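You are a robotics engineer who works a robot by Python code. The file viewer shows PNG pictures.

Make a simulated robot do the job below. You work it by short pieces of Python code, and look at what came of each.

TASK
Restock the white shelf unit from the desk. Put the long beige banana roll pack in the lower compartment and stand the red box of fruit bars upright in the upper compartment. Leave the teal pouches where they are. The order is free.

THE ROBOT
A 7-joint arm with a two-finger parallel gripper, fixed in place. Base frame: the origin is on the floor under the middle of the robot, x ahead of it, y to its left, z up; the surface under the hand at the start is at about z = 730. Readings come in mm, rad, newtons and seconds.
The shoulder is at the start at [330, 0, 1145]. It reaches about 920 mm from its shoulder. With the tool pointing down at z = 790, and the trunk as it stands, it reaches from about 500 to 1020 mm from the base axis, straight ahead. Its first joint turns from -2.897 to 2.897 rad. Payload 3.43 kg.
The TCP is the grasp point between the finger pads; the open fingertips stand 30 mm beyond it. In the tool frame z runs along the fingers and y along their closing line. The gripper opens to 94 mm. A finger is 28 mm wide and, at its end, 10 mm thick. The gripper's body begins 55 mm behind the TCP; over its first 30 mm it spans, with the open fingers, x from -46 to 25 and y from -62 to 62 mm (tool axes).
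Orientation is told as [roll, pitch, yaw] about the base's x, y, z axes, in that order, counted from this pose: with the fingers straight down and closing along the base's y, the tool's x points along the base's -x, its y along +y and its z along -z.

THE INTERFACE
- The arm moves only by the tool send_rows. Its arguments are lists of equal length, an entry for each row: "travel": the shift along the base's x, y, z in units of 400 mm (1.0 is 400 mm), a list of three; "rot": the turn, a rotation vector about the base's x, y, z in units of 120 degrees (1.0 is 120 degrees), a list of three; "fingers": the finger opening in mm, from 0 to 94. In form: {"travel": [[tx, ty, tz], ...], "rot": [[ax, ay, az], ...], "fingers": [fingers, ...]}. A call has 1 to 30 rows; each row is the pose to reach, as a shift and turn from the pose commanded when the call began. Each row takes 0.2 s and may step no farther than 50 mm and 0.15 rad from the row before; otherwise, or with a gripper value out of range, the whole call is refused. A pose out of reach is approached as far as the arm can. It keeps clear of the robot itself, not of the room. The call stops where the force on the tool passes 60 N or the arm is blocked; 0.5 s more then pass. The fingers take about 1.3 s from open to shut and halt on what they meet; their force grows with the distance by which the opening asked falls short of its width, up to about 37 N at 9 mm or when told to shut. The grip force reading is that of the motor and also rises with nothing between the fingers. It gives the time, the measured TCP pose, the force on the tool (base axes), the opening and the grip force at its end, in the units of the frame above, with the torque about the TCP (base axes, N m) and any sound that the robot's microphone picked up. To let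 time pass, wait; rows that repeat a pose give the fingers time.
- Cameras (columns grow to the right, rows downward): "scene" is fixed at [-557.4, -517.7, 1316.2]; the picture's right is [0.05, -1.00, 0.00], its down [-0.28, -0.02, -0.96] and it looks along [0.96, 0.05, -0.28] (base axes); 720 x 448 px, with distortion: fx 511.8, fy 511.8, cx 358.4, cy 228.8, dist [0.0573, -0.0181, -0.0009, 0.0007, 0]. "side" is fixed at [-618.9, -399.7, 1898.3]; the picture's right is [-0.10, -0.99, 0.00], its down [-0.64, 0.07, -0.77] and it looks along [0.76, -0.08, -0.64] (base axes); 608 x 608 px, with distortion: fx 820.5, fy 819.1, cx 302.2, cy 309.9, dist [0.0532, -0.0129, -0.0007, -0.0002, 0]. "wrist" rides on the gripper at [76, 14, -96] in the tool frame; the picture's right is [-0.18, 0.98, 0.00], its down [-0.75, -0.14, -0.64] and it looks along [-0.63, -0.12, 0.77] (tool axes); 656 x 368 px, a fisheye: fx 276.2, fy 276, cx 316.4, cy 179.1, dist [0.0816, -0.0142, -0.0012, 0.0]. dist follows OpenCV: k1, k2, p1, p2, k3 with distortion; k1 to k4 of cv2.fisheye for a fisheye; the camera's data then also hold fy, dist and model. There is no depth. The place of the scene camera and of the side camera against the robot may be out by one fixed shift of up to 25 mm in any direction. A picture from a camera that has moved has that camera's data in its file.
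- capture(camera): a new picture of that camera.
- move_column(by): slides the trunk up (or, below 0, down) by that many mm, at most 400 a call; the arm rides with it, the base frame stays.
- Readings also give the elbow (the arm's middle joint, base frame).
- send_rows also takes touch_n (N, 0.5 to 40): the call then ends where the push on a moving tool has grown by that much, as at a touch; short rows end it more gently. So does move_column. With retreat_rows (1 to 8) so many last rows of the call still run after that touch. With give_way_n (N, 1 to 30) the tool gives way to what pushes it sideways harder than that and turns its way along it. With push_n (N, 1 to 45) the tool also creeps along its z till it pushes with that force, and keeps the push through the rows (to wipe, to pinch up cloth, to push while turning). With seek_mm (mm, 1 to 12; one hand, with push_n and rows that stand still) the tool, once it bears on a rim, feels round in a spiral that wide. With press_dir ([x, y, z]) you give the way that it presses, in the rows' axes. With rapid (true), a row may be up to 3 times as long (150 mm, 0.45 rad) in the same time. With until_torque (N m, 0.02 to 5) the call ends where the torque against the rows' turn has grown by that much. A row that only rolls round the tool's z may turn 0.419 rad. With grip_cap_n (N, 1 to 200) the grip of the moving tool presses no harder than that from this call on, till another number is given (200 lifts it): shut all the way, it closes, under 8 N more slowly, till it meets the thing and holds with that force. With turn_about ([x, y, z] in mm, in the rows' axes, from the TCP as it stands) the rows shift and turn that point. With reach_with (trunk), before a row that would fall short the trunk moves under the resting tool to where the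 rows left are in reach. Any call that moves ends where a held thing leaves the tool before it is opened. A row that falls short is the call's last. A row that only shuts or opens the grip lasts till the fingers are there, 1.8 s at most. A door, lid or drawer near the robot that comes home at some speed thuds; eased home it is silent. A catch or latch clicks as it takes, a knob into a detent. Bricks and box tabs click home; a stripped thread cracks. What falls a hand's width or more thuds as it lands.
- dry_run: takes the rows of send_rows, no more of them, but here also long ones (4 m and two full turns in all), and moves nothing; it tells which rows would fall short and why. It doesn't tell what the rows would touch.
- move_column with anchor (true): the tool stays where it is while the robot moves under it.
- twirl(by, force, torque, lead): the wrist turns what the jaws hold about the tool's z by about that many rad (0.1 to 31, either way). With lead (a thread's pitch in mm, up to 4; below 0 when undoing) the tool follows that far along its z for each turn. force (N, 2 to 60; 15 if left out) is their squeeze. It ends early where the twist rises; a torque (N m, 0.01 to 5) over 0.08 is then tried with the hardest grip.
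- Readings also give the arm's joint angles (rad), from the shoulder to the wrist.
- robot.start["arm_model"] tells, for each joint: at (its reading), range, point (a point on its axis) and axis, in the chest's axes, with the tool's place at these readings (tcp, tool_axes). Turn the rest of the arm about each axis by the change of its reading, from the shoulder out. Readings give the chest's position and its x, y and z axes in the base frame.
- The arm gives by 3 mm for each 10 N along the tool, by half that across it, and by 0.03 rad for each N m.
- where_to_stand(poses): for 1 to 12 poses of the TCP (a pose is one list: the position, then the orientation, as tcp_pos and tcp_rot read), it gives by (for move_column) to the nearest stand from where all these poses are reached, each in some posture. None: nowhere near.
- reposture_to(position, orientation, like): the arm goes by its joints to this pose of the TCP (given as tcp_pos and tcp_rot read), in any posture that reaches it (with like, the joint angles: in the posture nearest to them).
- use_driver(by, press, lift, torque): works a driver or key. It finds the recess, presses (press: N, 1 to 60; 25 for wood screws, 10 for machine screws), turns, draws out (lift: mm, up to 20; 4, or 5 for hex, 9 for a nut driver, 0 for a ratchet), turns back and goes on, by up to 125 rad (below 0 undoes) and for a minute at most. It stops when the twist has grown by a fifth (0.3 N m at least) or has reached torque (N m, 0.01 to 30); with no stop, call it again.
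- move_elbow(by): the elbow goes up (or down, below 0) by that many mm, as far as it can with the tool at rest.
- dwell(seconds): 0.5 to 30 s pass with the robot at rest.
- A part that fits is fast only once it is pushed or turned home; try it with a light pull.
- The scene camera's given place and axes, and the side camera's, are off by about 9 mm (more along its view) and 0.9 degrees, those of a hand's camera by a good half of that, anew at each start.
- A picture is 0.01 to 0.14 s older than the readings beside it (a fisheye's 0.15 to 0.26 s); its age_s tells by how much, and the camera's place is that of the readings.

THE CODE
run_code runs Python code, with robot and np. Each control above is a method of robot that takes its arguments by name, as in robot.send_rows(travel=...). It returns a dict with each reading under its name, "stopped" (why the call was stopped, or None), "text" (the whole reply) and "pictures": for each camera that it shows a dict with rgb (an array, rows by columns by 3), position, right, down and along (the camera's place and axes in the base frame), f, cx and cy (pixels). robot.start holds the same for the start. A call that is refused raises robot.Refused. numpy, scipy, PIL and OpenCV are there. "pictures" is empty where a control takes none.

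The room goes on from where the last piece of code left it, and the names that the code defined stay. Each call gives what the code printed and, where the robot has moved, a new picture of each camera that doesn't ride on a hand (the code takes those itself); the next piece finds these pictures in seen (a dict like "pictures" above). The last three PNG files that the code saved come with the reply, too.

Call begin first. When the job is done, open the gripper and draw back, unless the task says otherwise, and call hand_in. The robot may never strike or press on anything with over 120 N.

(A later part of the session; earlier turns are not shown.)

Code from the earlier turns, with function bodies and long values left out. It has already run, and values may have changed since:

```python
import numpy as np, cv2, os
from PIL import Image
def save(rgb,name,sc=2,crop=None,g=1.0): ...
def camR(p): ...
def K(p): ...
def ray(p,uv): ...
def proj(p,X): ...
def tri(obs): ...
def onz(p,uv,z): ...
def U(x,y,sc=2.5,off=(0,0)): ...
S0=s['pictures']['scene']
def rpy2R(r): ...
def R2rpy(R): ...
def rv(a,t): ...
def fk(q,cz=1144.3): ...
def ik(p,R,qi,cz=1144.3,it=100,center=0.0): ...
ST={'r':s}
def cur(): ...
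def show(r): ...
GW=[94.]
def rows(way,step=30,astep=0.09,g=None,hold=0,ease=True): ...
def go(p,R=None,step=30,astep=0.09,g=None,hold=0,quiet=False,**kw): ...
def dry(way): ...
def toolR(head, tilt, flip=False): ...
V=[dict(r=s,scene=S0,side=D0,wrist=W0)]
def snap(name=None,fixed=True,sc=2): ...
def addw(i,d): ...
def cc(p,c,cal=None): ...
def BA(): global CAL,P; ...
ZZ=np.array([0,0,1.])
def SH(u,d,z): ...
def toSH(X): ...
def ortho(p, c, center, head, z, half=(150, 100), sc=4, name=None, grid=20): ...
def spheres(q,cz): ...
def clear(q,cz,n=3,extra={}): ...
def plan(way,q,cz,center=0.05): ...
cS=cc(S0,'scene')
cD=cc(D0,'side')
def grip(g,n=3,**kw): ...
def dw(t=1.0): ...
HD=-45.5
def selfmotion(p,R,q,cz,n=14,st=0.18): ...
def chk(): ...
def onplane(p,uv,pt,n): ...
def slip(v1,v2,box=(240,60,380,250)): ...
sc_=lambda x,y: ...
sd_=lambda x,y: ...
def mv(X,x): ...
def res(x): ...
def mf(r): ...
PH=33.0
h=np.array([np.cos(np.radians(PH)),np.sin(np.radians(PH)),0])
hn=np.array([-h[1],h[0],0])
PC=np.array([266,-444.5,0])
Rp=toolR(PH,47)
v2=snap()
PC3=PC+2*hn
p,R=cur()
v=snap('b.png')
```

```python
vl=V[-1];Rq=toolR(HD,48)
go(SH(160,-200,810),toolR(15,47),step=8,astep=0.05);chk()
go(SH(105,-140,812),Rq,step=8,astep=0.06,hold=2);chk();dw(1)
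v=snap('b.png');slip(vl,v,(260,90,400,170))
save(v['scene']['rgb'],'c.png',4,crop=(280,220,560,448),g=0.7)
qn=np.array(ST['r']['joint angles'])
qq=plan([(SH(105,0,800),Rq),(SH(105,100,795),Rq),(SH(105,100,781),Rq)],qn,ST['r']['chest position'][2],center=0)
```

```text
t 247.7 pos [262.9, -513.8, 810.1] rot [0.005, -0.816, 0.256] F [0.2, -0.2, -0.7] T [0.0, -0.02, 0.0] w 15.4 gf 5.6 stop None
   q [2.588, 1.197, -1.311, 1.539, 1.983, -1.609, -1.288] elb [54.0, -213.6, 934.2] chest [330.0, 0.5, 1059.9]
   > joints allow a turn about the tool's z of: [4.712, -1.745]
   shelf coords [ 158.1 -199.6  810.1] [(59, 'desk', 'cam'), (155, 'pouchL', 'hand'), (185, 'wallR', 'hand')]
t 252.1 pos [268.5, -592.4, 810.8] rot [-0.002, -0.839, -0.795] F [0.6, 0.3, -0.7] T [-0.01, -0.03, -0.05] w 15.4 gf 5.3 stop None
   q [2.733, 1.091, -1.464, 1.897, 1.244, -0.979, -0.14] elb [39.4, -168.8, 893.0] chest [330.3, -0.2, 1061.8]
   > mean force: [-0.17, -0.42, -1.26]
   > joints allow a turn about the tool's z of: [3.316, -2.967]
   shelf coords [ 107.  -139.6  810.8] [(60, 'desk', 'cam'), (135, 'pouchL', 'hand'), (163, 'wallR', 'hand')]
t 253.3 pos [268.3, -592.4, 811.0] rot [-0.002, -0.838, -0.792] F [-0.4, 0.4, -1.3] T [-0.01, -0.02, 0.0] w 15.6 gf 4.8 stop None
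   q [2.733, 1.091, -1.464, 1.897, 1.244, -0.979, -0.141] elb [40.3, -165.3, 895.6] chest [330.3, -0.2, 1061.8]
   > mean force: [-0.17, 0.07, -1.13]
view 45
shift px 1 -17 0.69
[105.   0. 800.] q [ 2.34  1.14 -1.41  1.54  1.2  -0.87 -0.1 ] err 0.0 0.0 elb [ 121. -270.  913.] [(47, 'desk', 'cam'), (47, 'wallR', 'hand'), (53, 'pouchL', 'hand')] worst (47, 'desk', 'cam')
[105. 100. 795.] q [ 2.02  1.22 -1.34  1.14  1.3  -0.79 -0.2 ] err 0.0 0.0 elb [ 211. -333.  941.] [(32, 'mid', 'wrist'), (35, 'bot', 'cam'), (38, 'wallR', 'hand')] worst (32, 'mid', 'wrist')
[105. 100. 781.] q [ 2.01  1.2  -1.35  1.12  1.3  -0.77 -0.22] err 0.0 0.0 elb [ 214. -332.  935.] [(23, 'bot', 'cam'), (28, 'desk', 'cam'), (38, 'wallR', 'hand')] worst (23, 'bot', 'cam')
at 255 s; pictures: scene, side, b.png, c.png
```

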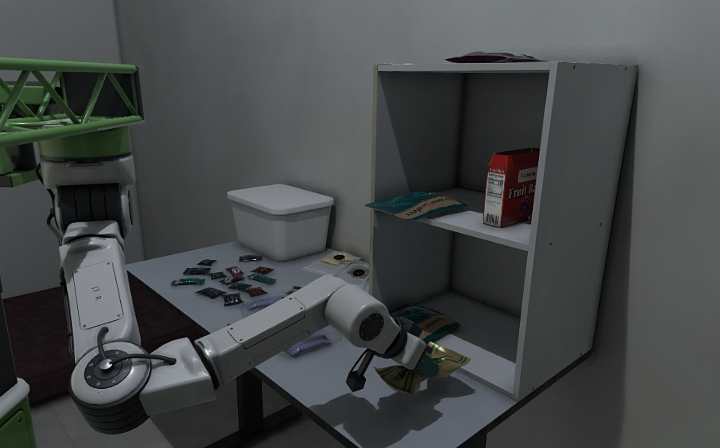

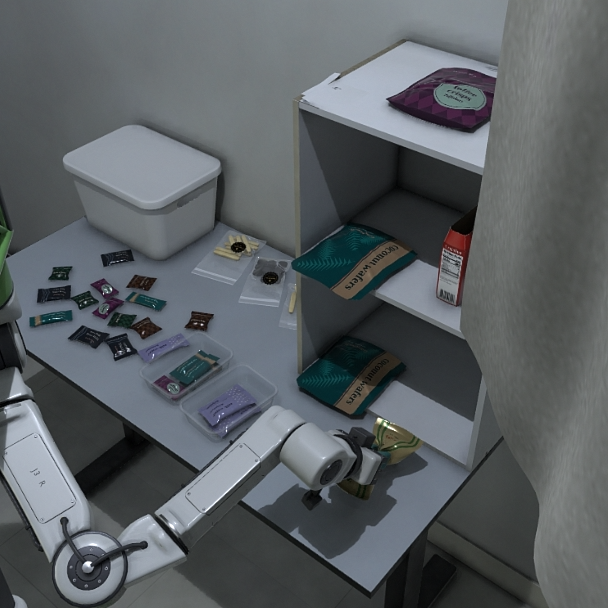

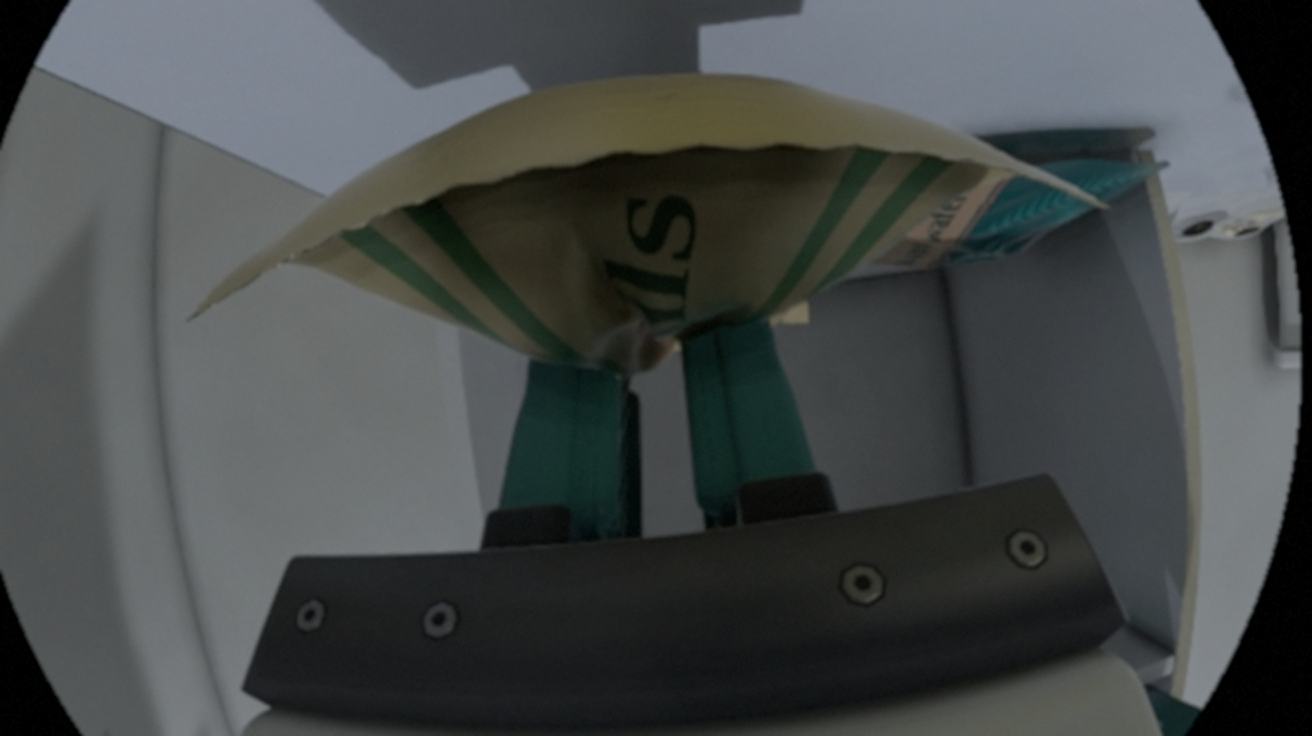

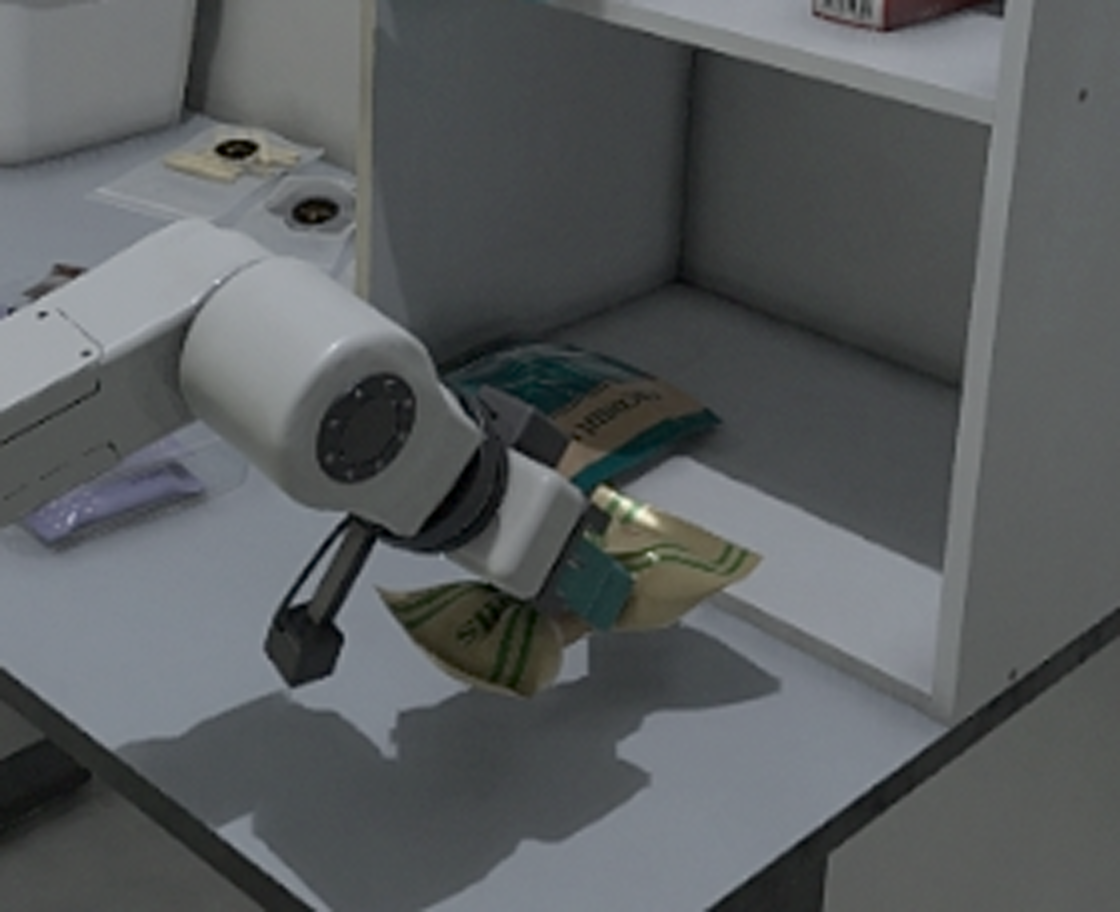

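```python
grip(11,2)
r=go(SH(103,0,804),Rq,step=12);chk()
r=go(SH(103,103,798),Rq,step=8,hold=1,touch_n=4);chk()
v=snap('b.png');slip(vl,v,(260,90,400,170))
save(v['scene']['rgb'],'c.png',4,crop=(300,200,560,428),g=0.7)
save(v['side']['rgb'],'a.png',4,crop=(270,260,510,500),g=0.8)
```

```text
t 259.6 pos [268.3, -592.1, 811.9] rot [-0.004, -0.837, -0.793] F [0.0, -0.2, -1.9] T [0.01, -0.02, 0.06] w 12.9 gf 8.0 stop None
   q [2.731, 1.091, -1.464, 1.894, 1.244, -0.979, -0.141] elb [42.2, -166.7, 893.4] chest [330.3, -0.2, 1061.8]
   > mean force: [-0.08, 0.05, -1.07]
   > joints allow a turn about the tool's z of: [3.316, -2.967]
t 262.6 pos [363.4, -694.4, 805.1] rot [-0.003, -0.836, -0.794] F [0.5, -0.5, -0.7] T [-0.04, 0.01, 0.02] w 12.8 gf 6.5 stop None
   q [2.334, 1.147, -1.396, 1.532, 1.208, -0.88, -0.098] elb [120.9, -272.3, 917.1] chest [330.3, -0.4, 1062.9]
   > joints allow a turn about the tool's z of: [3.316, -2.967]
   shelf coords [103.2  -0.3 805.1] [(44, 'wallR', 'hand'), (53, 'desk', 'cam'), (59, 'pouchL', 'hand')]
t 267.6 pos [437.5, -769.7, 800.2] rot [0.007, -0.841, -0.798] F [-0.1, -0.2, -0.8] T [0.02, 0.01, 0.0] w 12.7 gf 7.1 stop None
   q [2.0, 1.225, -1.323, 1.105, 1.319, -0.796, -0.22] elb [215.1, -335.1, 944.6] chest [330.0, 0.0, 1059.9]
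   > joints allow a turn about the tool's z of: [3.491, -2.793]
   shelf coords [103.3 105.3 800.2] [(26, 'mid', 'wrist'), (34, 'bot', 'cam'), (36, 'wallR', 'hand')]
view 46
shift px 15 -47 0.5
at 269 s; pictures: scene, side, b.png, c.png, a.png
```

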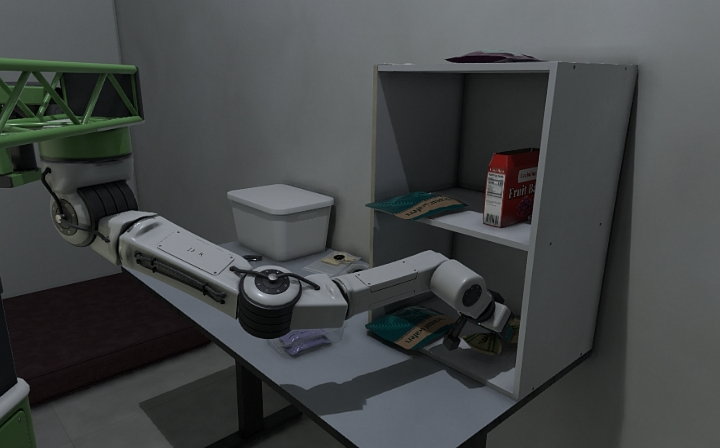

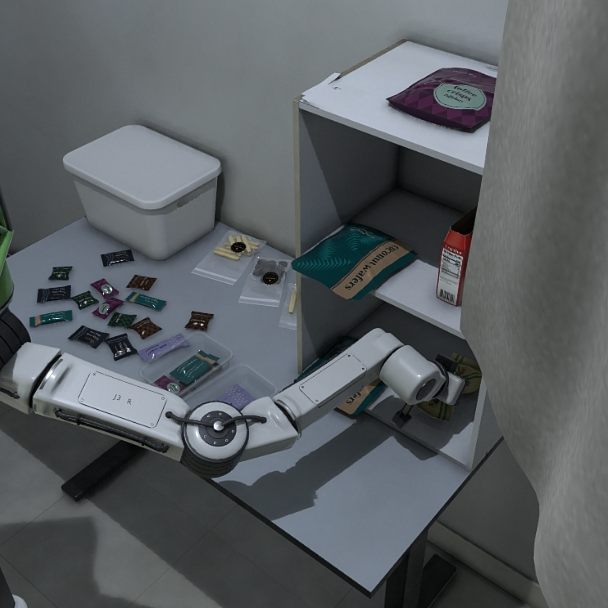

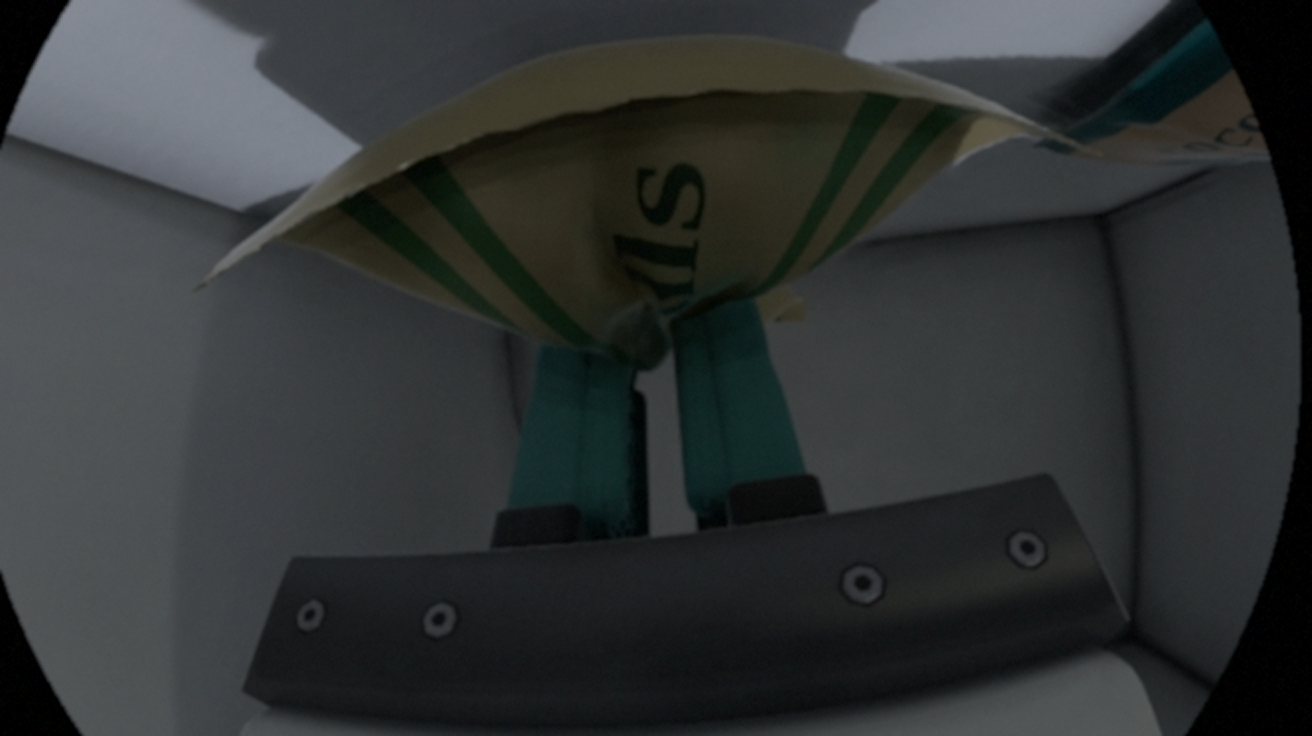

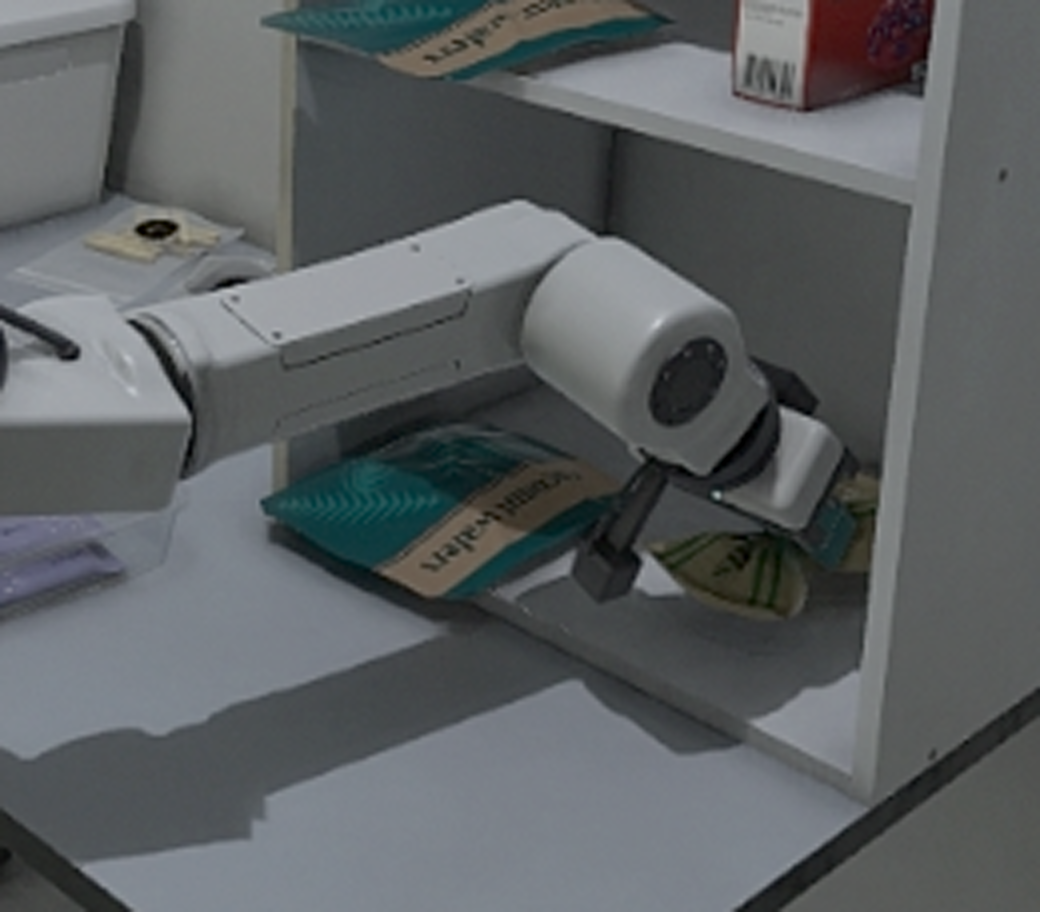

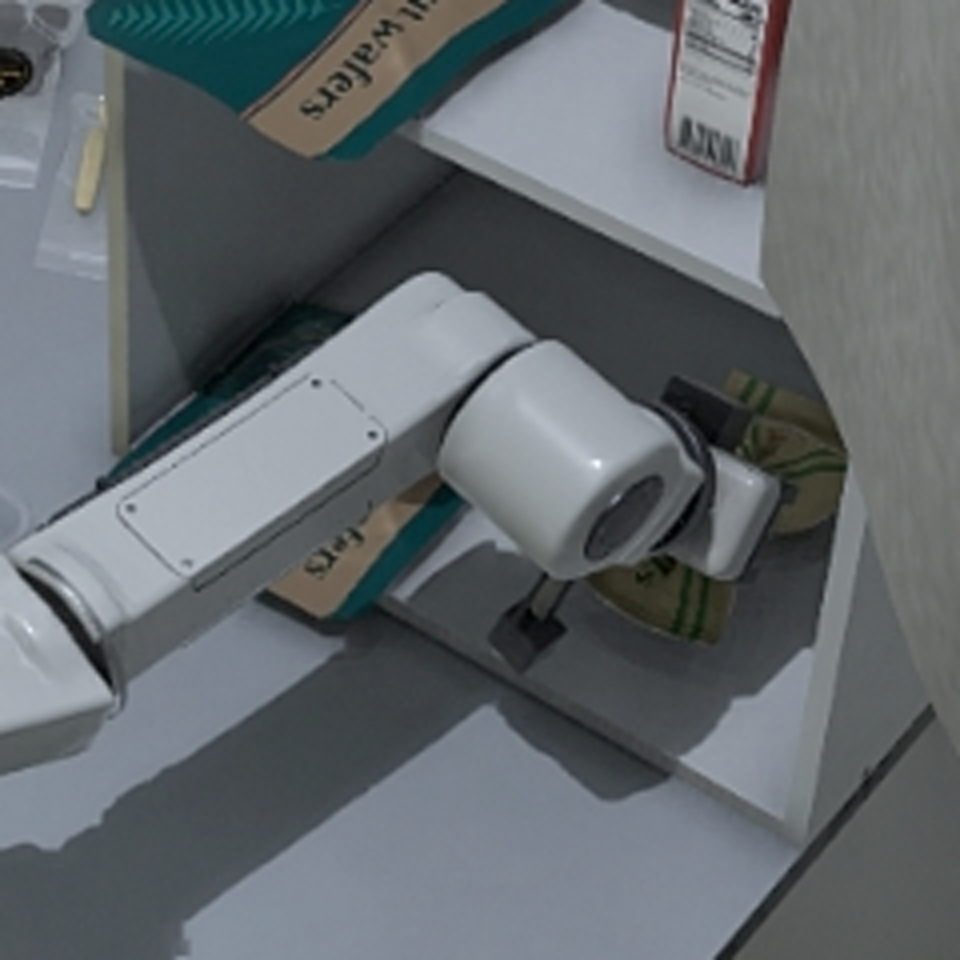

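```python
r=go(SH(103,112,789),Rq,step=2.5,hold=1,touch_n=3);r=dw(0.8)
for i in range(4):
    if mf(r)[2]>-0.3 or cur()[0][2]<784:break
    p,R=cur();go(p+[0,0,-2],R,step=1,hold=1,quiet=True);r=robot.dwell(seconds=0.8);ST['r']=r;print(r['tcp_pos'],mf(r))
chk()
for g in (22,34,50,70,88):
    GW[0]=g;r=robot.send_rows(travel=[[0,0,0]]*2,rot=[[0,0,0]]*2,fingers=[g]*2);ST['r']=r;print(r['width'],mf(r),r['stopped'])
v=snap('b.png')
save(v['scene']['rgb'],'c.png',4,crop=(300,200,560,428),g=0.7)
```

```text
t 274.1 pos [441.1, -773.7, 786.0] rot [-0.01, -0.843, -0.785] F [-0.5, -0.2, -0.9] T [0.0, -0.02, -0.03] w 12.7 gf 5.8 stop None
   q [1.972, 1.215, -1.321, 1.061, 1.314, -0.773, -0.243] elb [225.9, -339.7, 939.4] chest [330.0, 0.0, 1059.9]
   > joints allow a turn about the tool's z of: [3.491, -2.793]
t 275.1 pos [440.8, -773.7, 786.1] rot [-0.012, -0.843, -0.785] F [0.6, 0.9, -0.7] T [0.0, 0.0, -0.01] w 12.7 gf 6.5 stop None
   q [1.974, 1.215, -1.321, 1.061, 1.314, -0.773, -0.243] elb [225.9, -339.7, 939.4] chest [330.0, 0.0, 1059.9]
   > mean force: [-0.3, -0.06, -1.27]
[439.6, -774.8, 784.3] [ 0.09 -0.31 -1.3 ]
[441.0, -774.7, 782.8] [ 0.07 -0.24 -0.53]
   shelf coords [102.3 111.3 782.8] [(17, 'bot', 'cam'), (29, 'desk', 'cam'), (36, 'mid', 'wrist')]
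21.7 [-0.05 -0.35  0.17] None
33.9 [0.17 0.08 0.12] None
49.9 [-0.07 -0.03  0.02] None
69.6 [-0.02 -0.08  0.11] None
87.9 [-0.1  -0.18  0.23] None
view 47
at 286 s; pictures: scene, side, b.png, c.png
```

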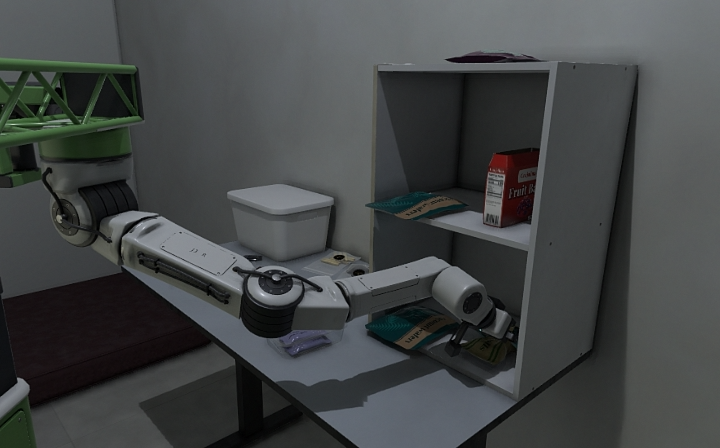

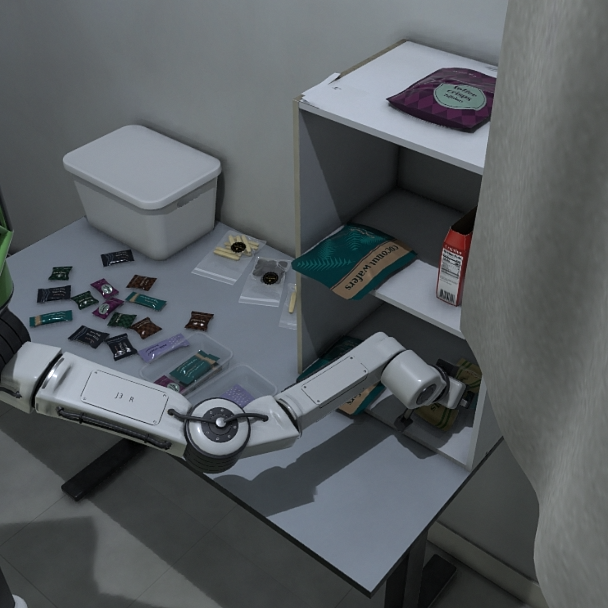

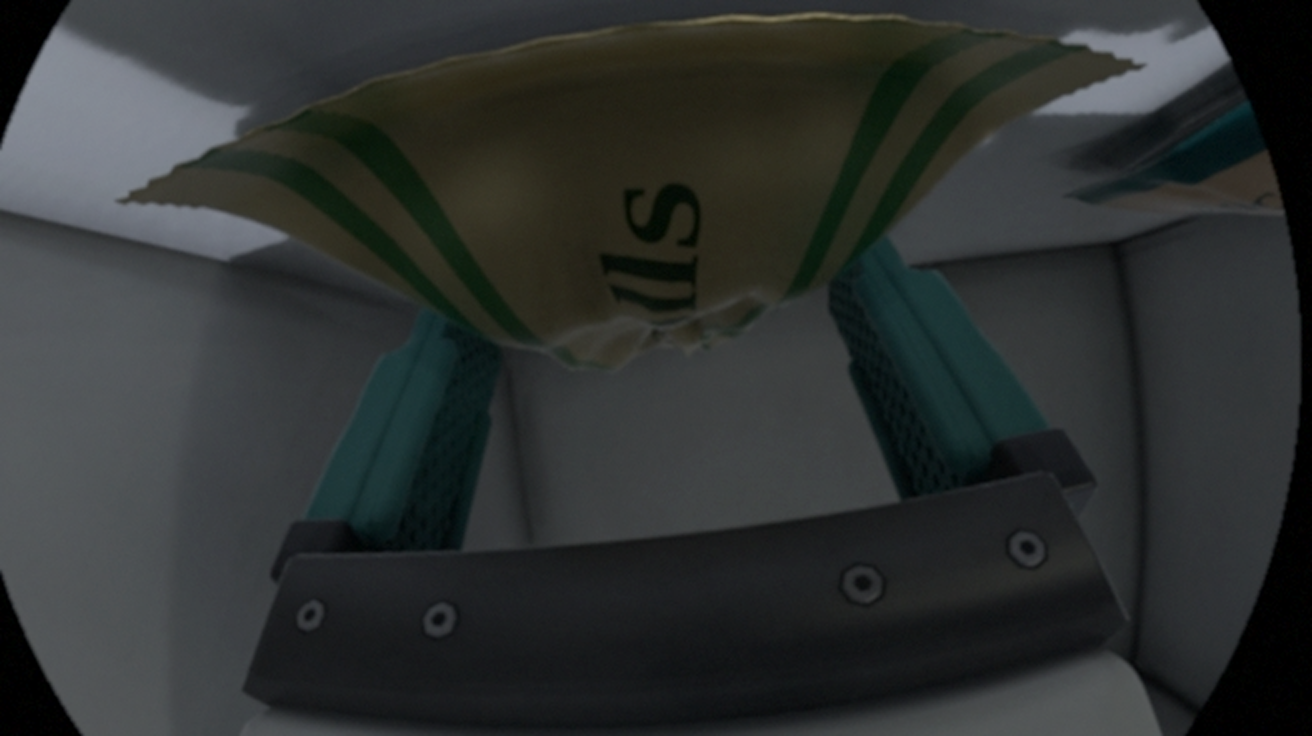

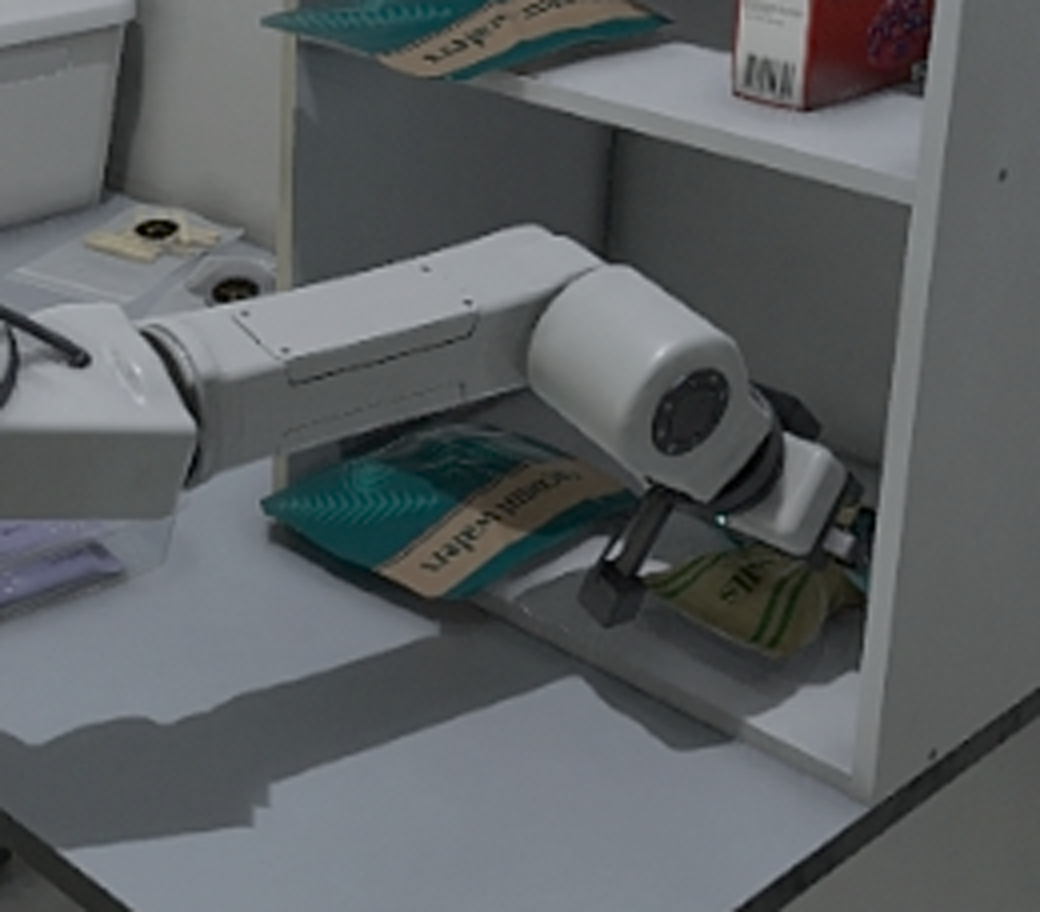

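```python
grip(94,2)
way=[(SH(103,85,812),Rq),(SH(103,45,832),Rq),(SH(103,-130,850),Rq)]
qq=plan(way,np.array(ST['r']['joint angles']),ST['r']['chest position'][2],center=0)
r=go(way[0][0],Rq,step=6,touch_n=3);chk()
if not r['stopped']: r=go(way[1][0],Rq,step=8,touch_n=3);chk()
if not r['stopped']: r=go(way[2][0],Rq,step=15,hold=1);chk()
v=snap('b.png')
save(v['scene']['rgb'],'c.png',4,crop=(340,200,600,428),g=0.7)
save(v['side']['rgb'],'a.png',4,crop=(270,260,510,500),g=0.8)
```

```text
t 286.5 pos [440.4, -773.2, 783.1] rot [-0.01, -0.842, -0.785] F [0.1, 0.6, 0.1] T [-0.01, -0.02, -0.03] w 93.7 gf 0.0 stop None
   q [1.967, 1.21, -1.319, 1.051, 1.316, -0.771, -0.253] elb [229.0, -336.4, 940.4] chest [330.0, 0.0, 1059.9]
   > mean force: [0.04, 0.14, 0.2]
   > joints allow a turn about the tool's z of: [3.491, -2.793]
[103.  85. 812.] q [ 2.08  1.22 -1.33  1.23  1.28 -0.84 -0.16] err 0.0 0.0 elb [ 192. -326.  940.] [(28, 'pouchU', 'wrist'), (30, 'mid', 'wrist'), (36, 'wallR', 'hand')] worst (22, 'bot', 'cam')
[103.  45. 832.] q [ 2.21  1.21 -1.34  1.41  1.24 -0.89 -0.09] err 0.0 0.0 elb [ 152. -304.  937.] [(25, 'pouchU', 'wrist'), (36, 'wallR', 'hand'), (57, 'mid', 'wrist')] worst (23, 'pouchU', 'wrist')
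[ 103. -130.  850.] q [ 2.69  1.13 -1.39  1.9   1.28 -1.04 -0.11] err 0.0 0.0 elb [  42. -182.  909.] [(97, 'desk', 'cam'), (142, 'pouchU', 'hand'), (153, 'wallR', 'hand')] worst (37, 'wallR', 'hand')
t 288.5 pos [422.8, -755.5, 811.3] rot [-0.001, -0.834, -0.794] F [1.3, -0.1, -0.7] T [0.0, -0.02, 0.0] w 93.7 gf 0.1 stop None
   q [2.068, 1.218, -1.337, 1.21, 1.281, -0.826, -0.168] elb [193.6, -326.1, 947.5] chest [330.7, -0.2, 1064.6]
   > joints allow a turn about the tool's z of: [3.316, -2.793]
   shelf coords [102.8  84.9 811.3] [(28, 'mid', 'wrist'), (28, 'pouchU', 'wrist'), (36, 'wallR', 'hand')]
t 290.6 pos [394.1, -728.5, 833.1] rot [0.009, -0.84, -0.799] F [0.7, -0.2, -0.3] T [0.02, 0.0, 0.05] w 93.7 gf 0.0 stop None
   q [2.206, 1.22, -1.356, 1.401, 1.264, -0.873, -0.096] elb [152.7, -304.5, 941.3] chest [330.5, -0.3, 1061.1]
   > joints allow a turn about the tool's z of: [3.316, -2.967]
   shelf coords [101.2  45.5 833.1] [(26, 'pouchU', 'wrist'), (35, 'wallR', 'hand'), (56, 'mid', 'wrist')]
t 293.4 pos [272.8, -601.9, 850.4] rot [-0.002, -0.836, -0.792] F [-0.6, -0.1, -0.3] T [0.0, -0.01, 0.01] w 93.7 gf 0.0 stop None
   q [2.693, 1.143, -1.405, 1.897, 1.279, -1.016, -0.099] elb [44.3, -178.4, 913.6] chest [330.5, -0.3, 1061.0]
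   > joints allow a turn about the tool's z of: [3.316, -2.967]
   shelf coords [ 103.5 -129.8  850.4] [(96, 'desk', 'cam'), (142, 'pouchU', 'hand'), (152, 'pouchL', 'hand')]
view 48
at 294 s; pictures: scene, side, b.png, c.png, a.png
```

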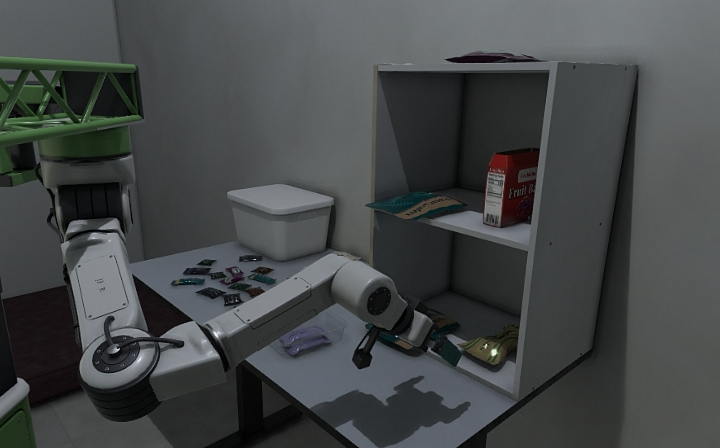

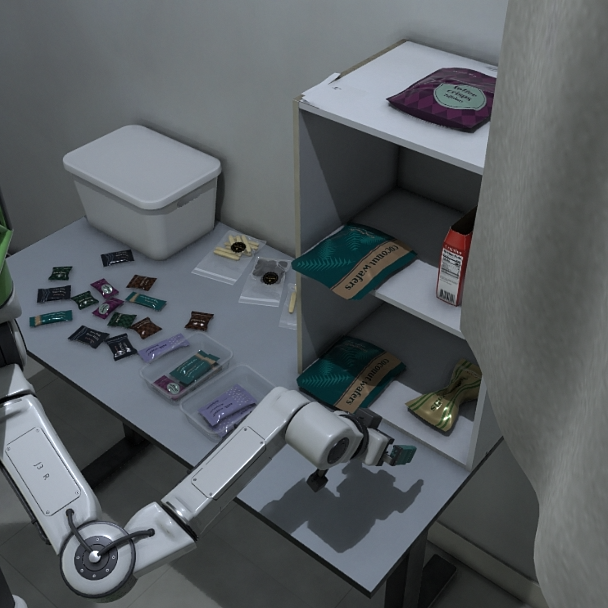

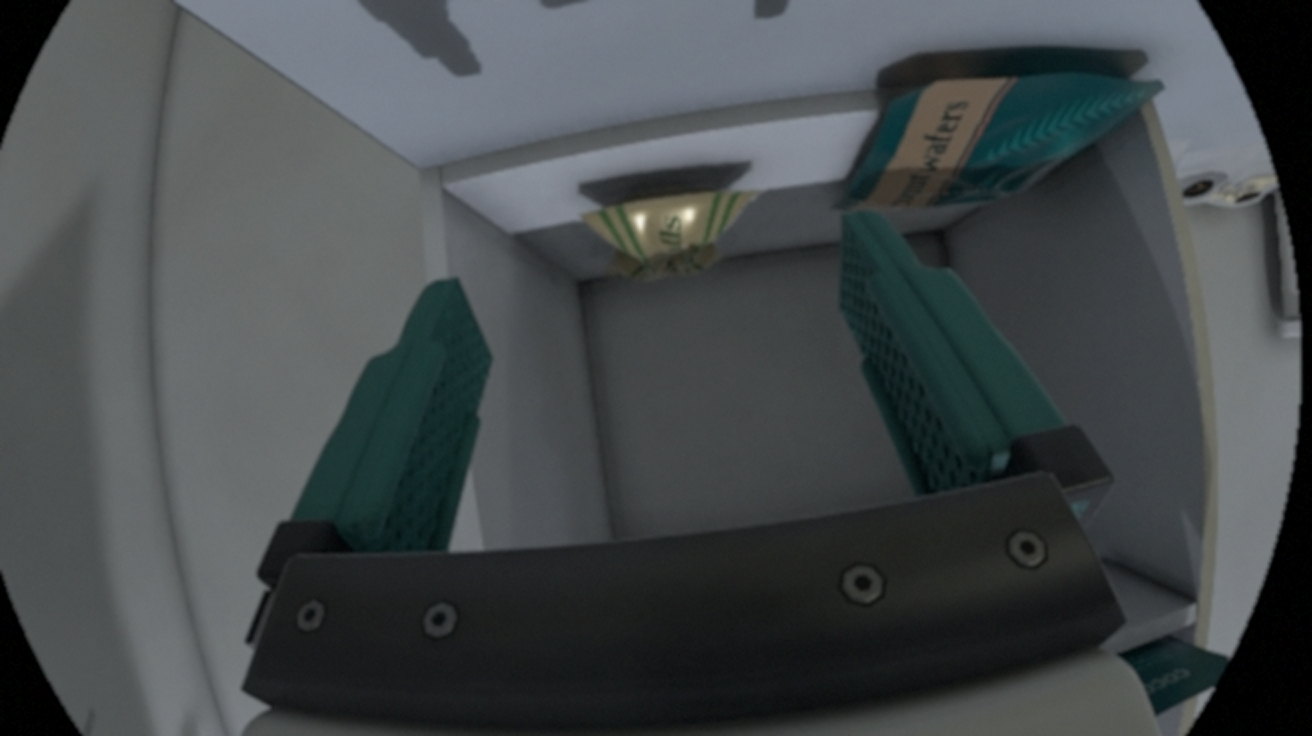

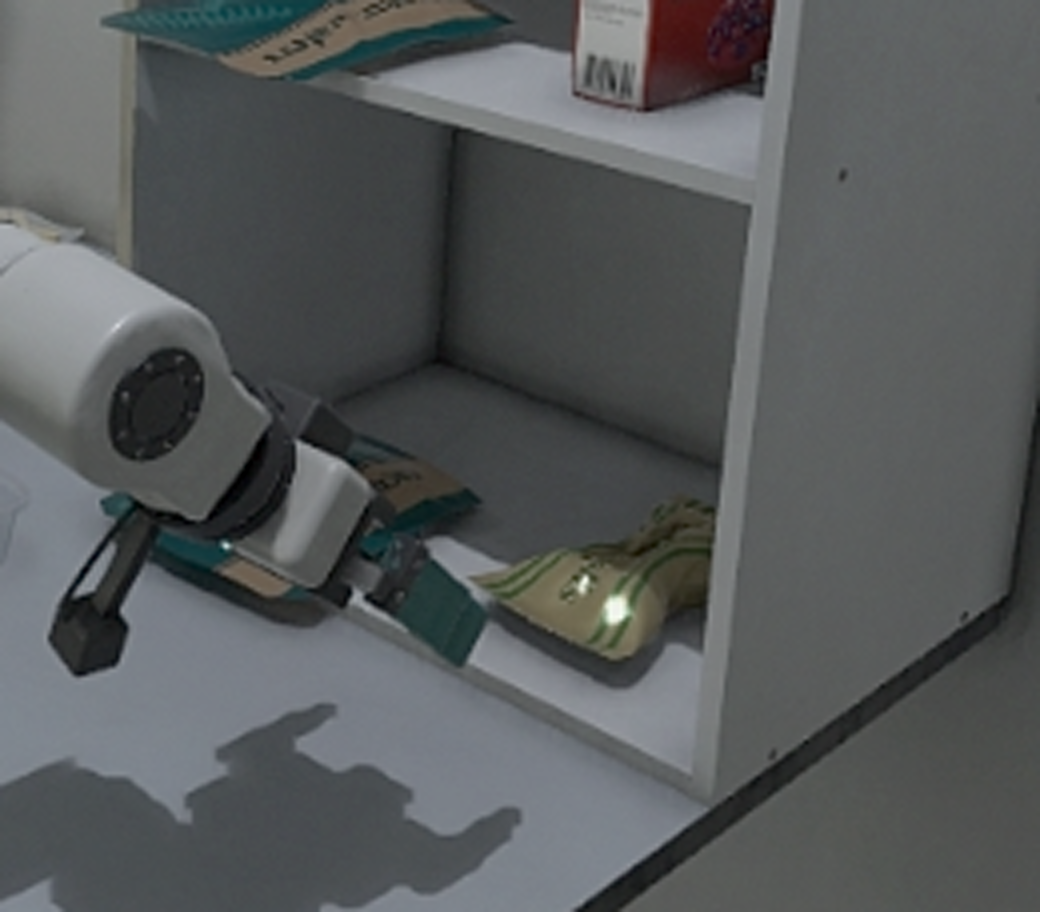

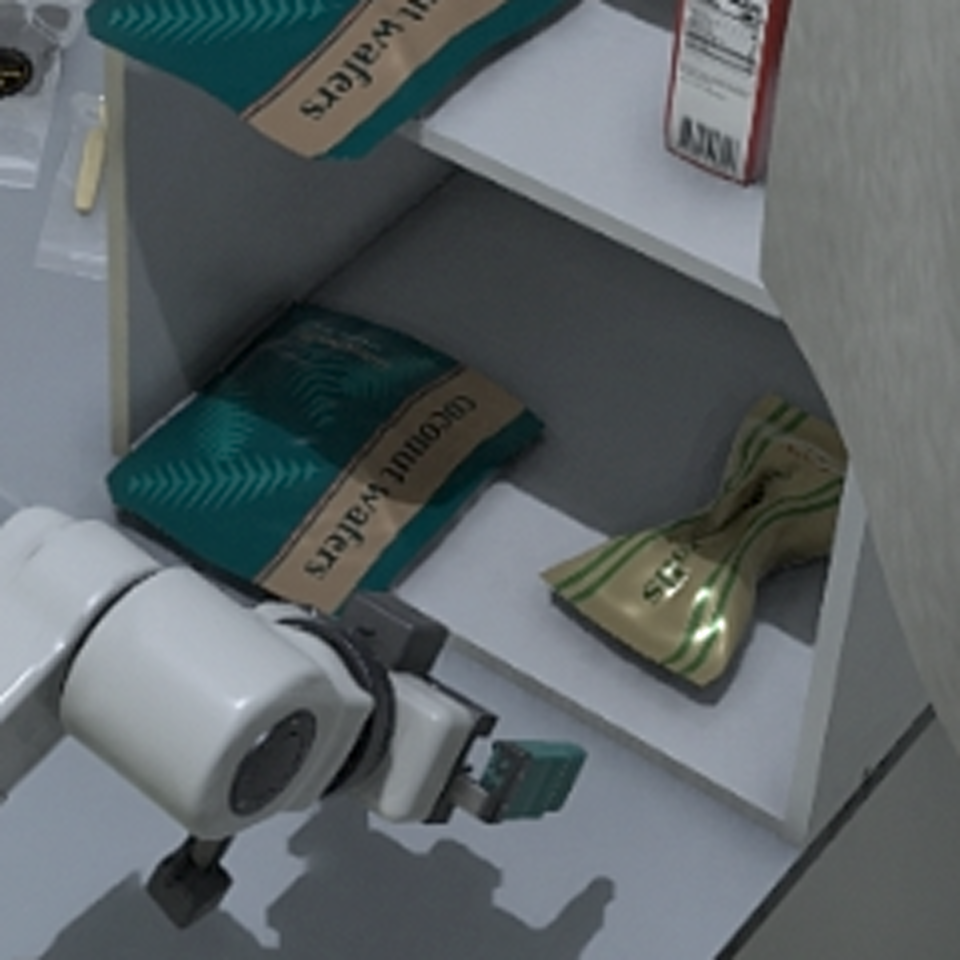

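```python
go(SH(130,-240,1000),toolR(HD,30),step=15,astep=0.06);chk()
r=robot.move_column(by=80);ST['r']=r;show(r)
go(SH(200,-260,1230),toolR(-30,10),step=15,astep=0.06,hold=1);chk()
dw(4);v=snap()
print('pack near corners',toSH(tri([(cS,U(472,580,4,(340,200))),(cD,U(540,574,4,(270,260)))])[0]),toSH(onz(cD,U(700,687,4,(270,260)),765)),'far',toSH(onz(cD,U(770,394,4,(270,260)),765)))
print('box near bottom corners',toSH(onz(cD,U(668,150,4,(270,260)),1033)),toSH(onz(cD,U(750,184,4,(270,260)),1033)))
a=np.array(S0['rgb']).astype(float);b=np.array(v['scene']['rgb']).astype(float);b*=np.median(a[200:400,620:700])/np.median(b[200:400,620:700])
Image.fromarray(cv2.resize(np.clip(np.abs(a-b)*4,0,255).astype(np.uint8),None,fx=2,fy=2)).save('a.png')
save(v['scene']['rgb'],'b.png',2.5,g=0.7)
```

```text
t 297.0 pos [214.9, -503.9, 998.9] rot [-0.001, -0.526, -0.794] F [-0.9, -1.0, 0.1] T [0.02, 0.0, 0.01] w 93.7 gf 0.0 stop None
   q [2.806, 1.477, -1.148, 2.061, 1.662, -1.461, 0.051] elb [-6.6, -152.5, 1034.7] chest [330.8, 0.3, 1057.6]
   > joints allow a turn about the tool's z of: [0.873, -2.967]
   shelf coords [ 130.8 -240.3  998.9] [(172, 'pouchU', 'hand'), (234, 'mid', 'hand'), (244, 'wallR', 'hand')]
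t 298.6 pos [214.7, -503.8, 1077.3] rot [0.001, -0.526, -0.794] F [0.2, 0.2, 0.0] T [-0.03, -0.01, 0.0] w 93.7 gf 0.1 stop None
   q [2.806, 1.468, -1.152, 2.065, 1.655, -1.461, 0.051] elb [-10.4, -153.8, 1117.2] chest [331.0, 0.9, 1139.1]
t 301.3 pos [252.0, -443.0, 1231.4] rot [-0.005, -0.173, -0.525] F [0.6, 0.4, 0.6] T [0.0, 0.01, 0.0] w 93.7 gf 0.1 stop None
   q [2.66, 1.864, -0.941, 1.862, 2.091, -1.873, -0.045] elb [36.6, -193.3, 1268.3] chest [328.9, -0.8, 1139.1]
   > joints allow a turn about the tool's z of: [0.698, -2.967]
   shelf coords [ 200.  -257.7 1231.4] [(210, 'top', 'hand'), (259, 'wallR', 'hand'), (263, 'wallL', 'hand')]
t 305.3 pos [251.7, -443.1, 1231.1] rot [-0.005, -0.171, -0.527] F [0.1, -0.6, 0.7] T [0.0, 0.04, 0.01] w 93.7 gf 0.0 stop None
   q [2.66, 1.864, -0.942, 1.862, 2.091, -1.873, -0.045] elb [36.6, -193.3, 1268.3] chest [328.9, -0.8, 1139.1]
   > mean force: [0.0, 0.06, 0.08]
view 49
pack near corners [158.95  40.66 762.12] [ 63.06  26.02 765.  ] far [139.92 211.08 765.  ]
box near bottom corners [ 126.15   49.43 1033.  ] [  88.43   52.13 1033.  ]
at 306 s; pictures: scene, side, a.png, b.png
```

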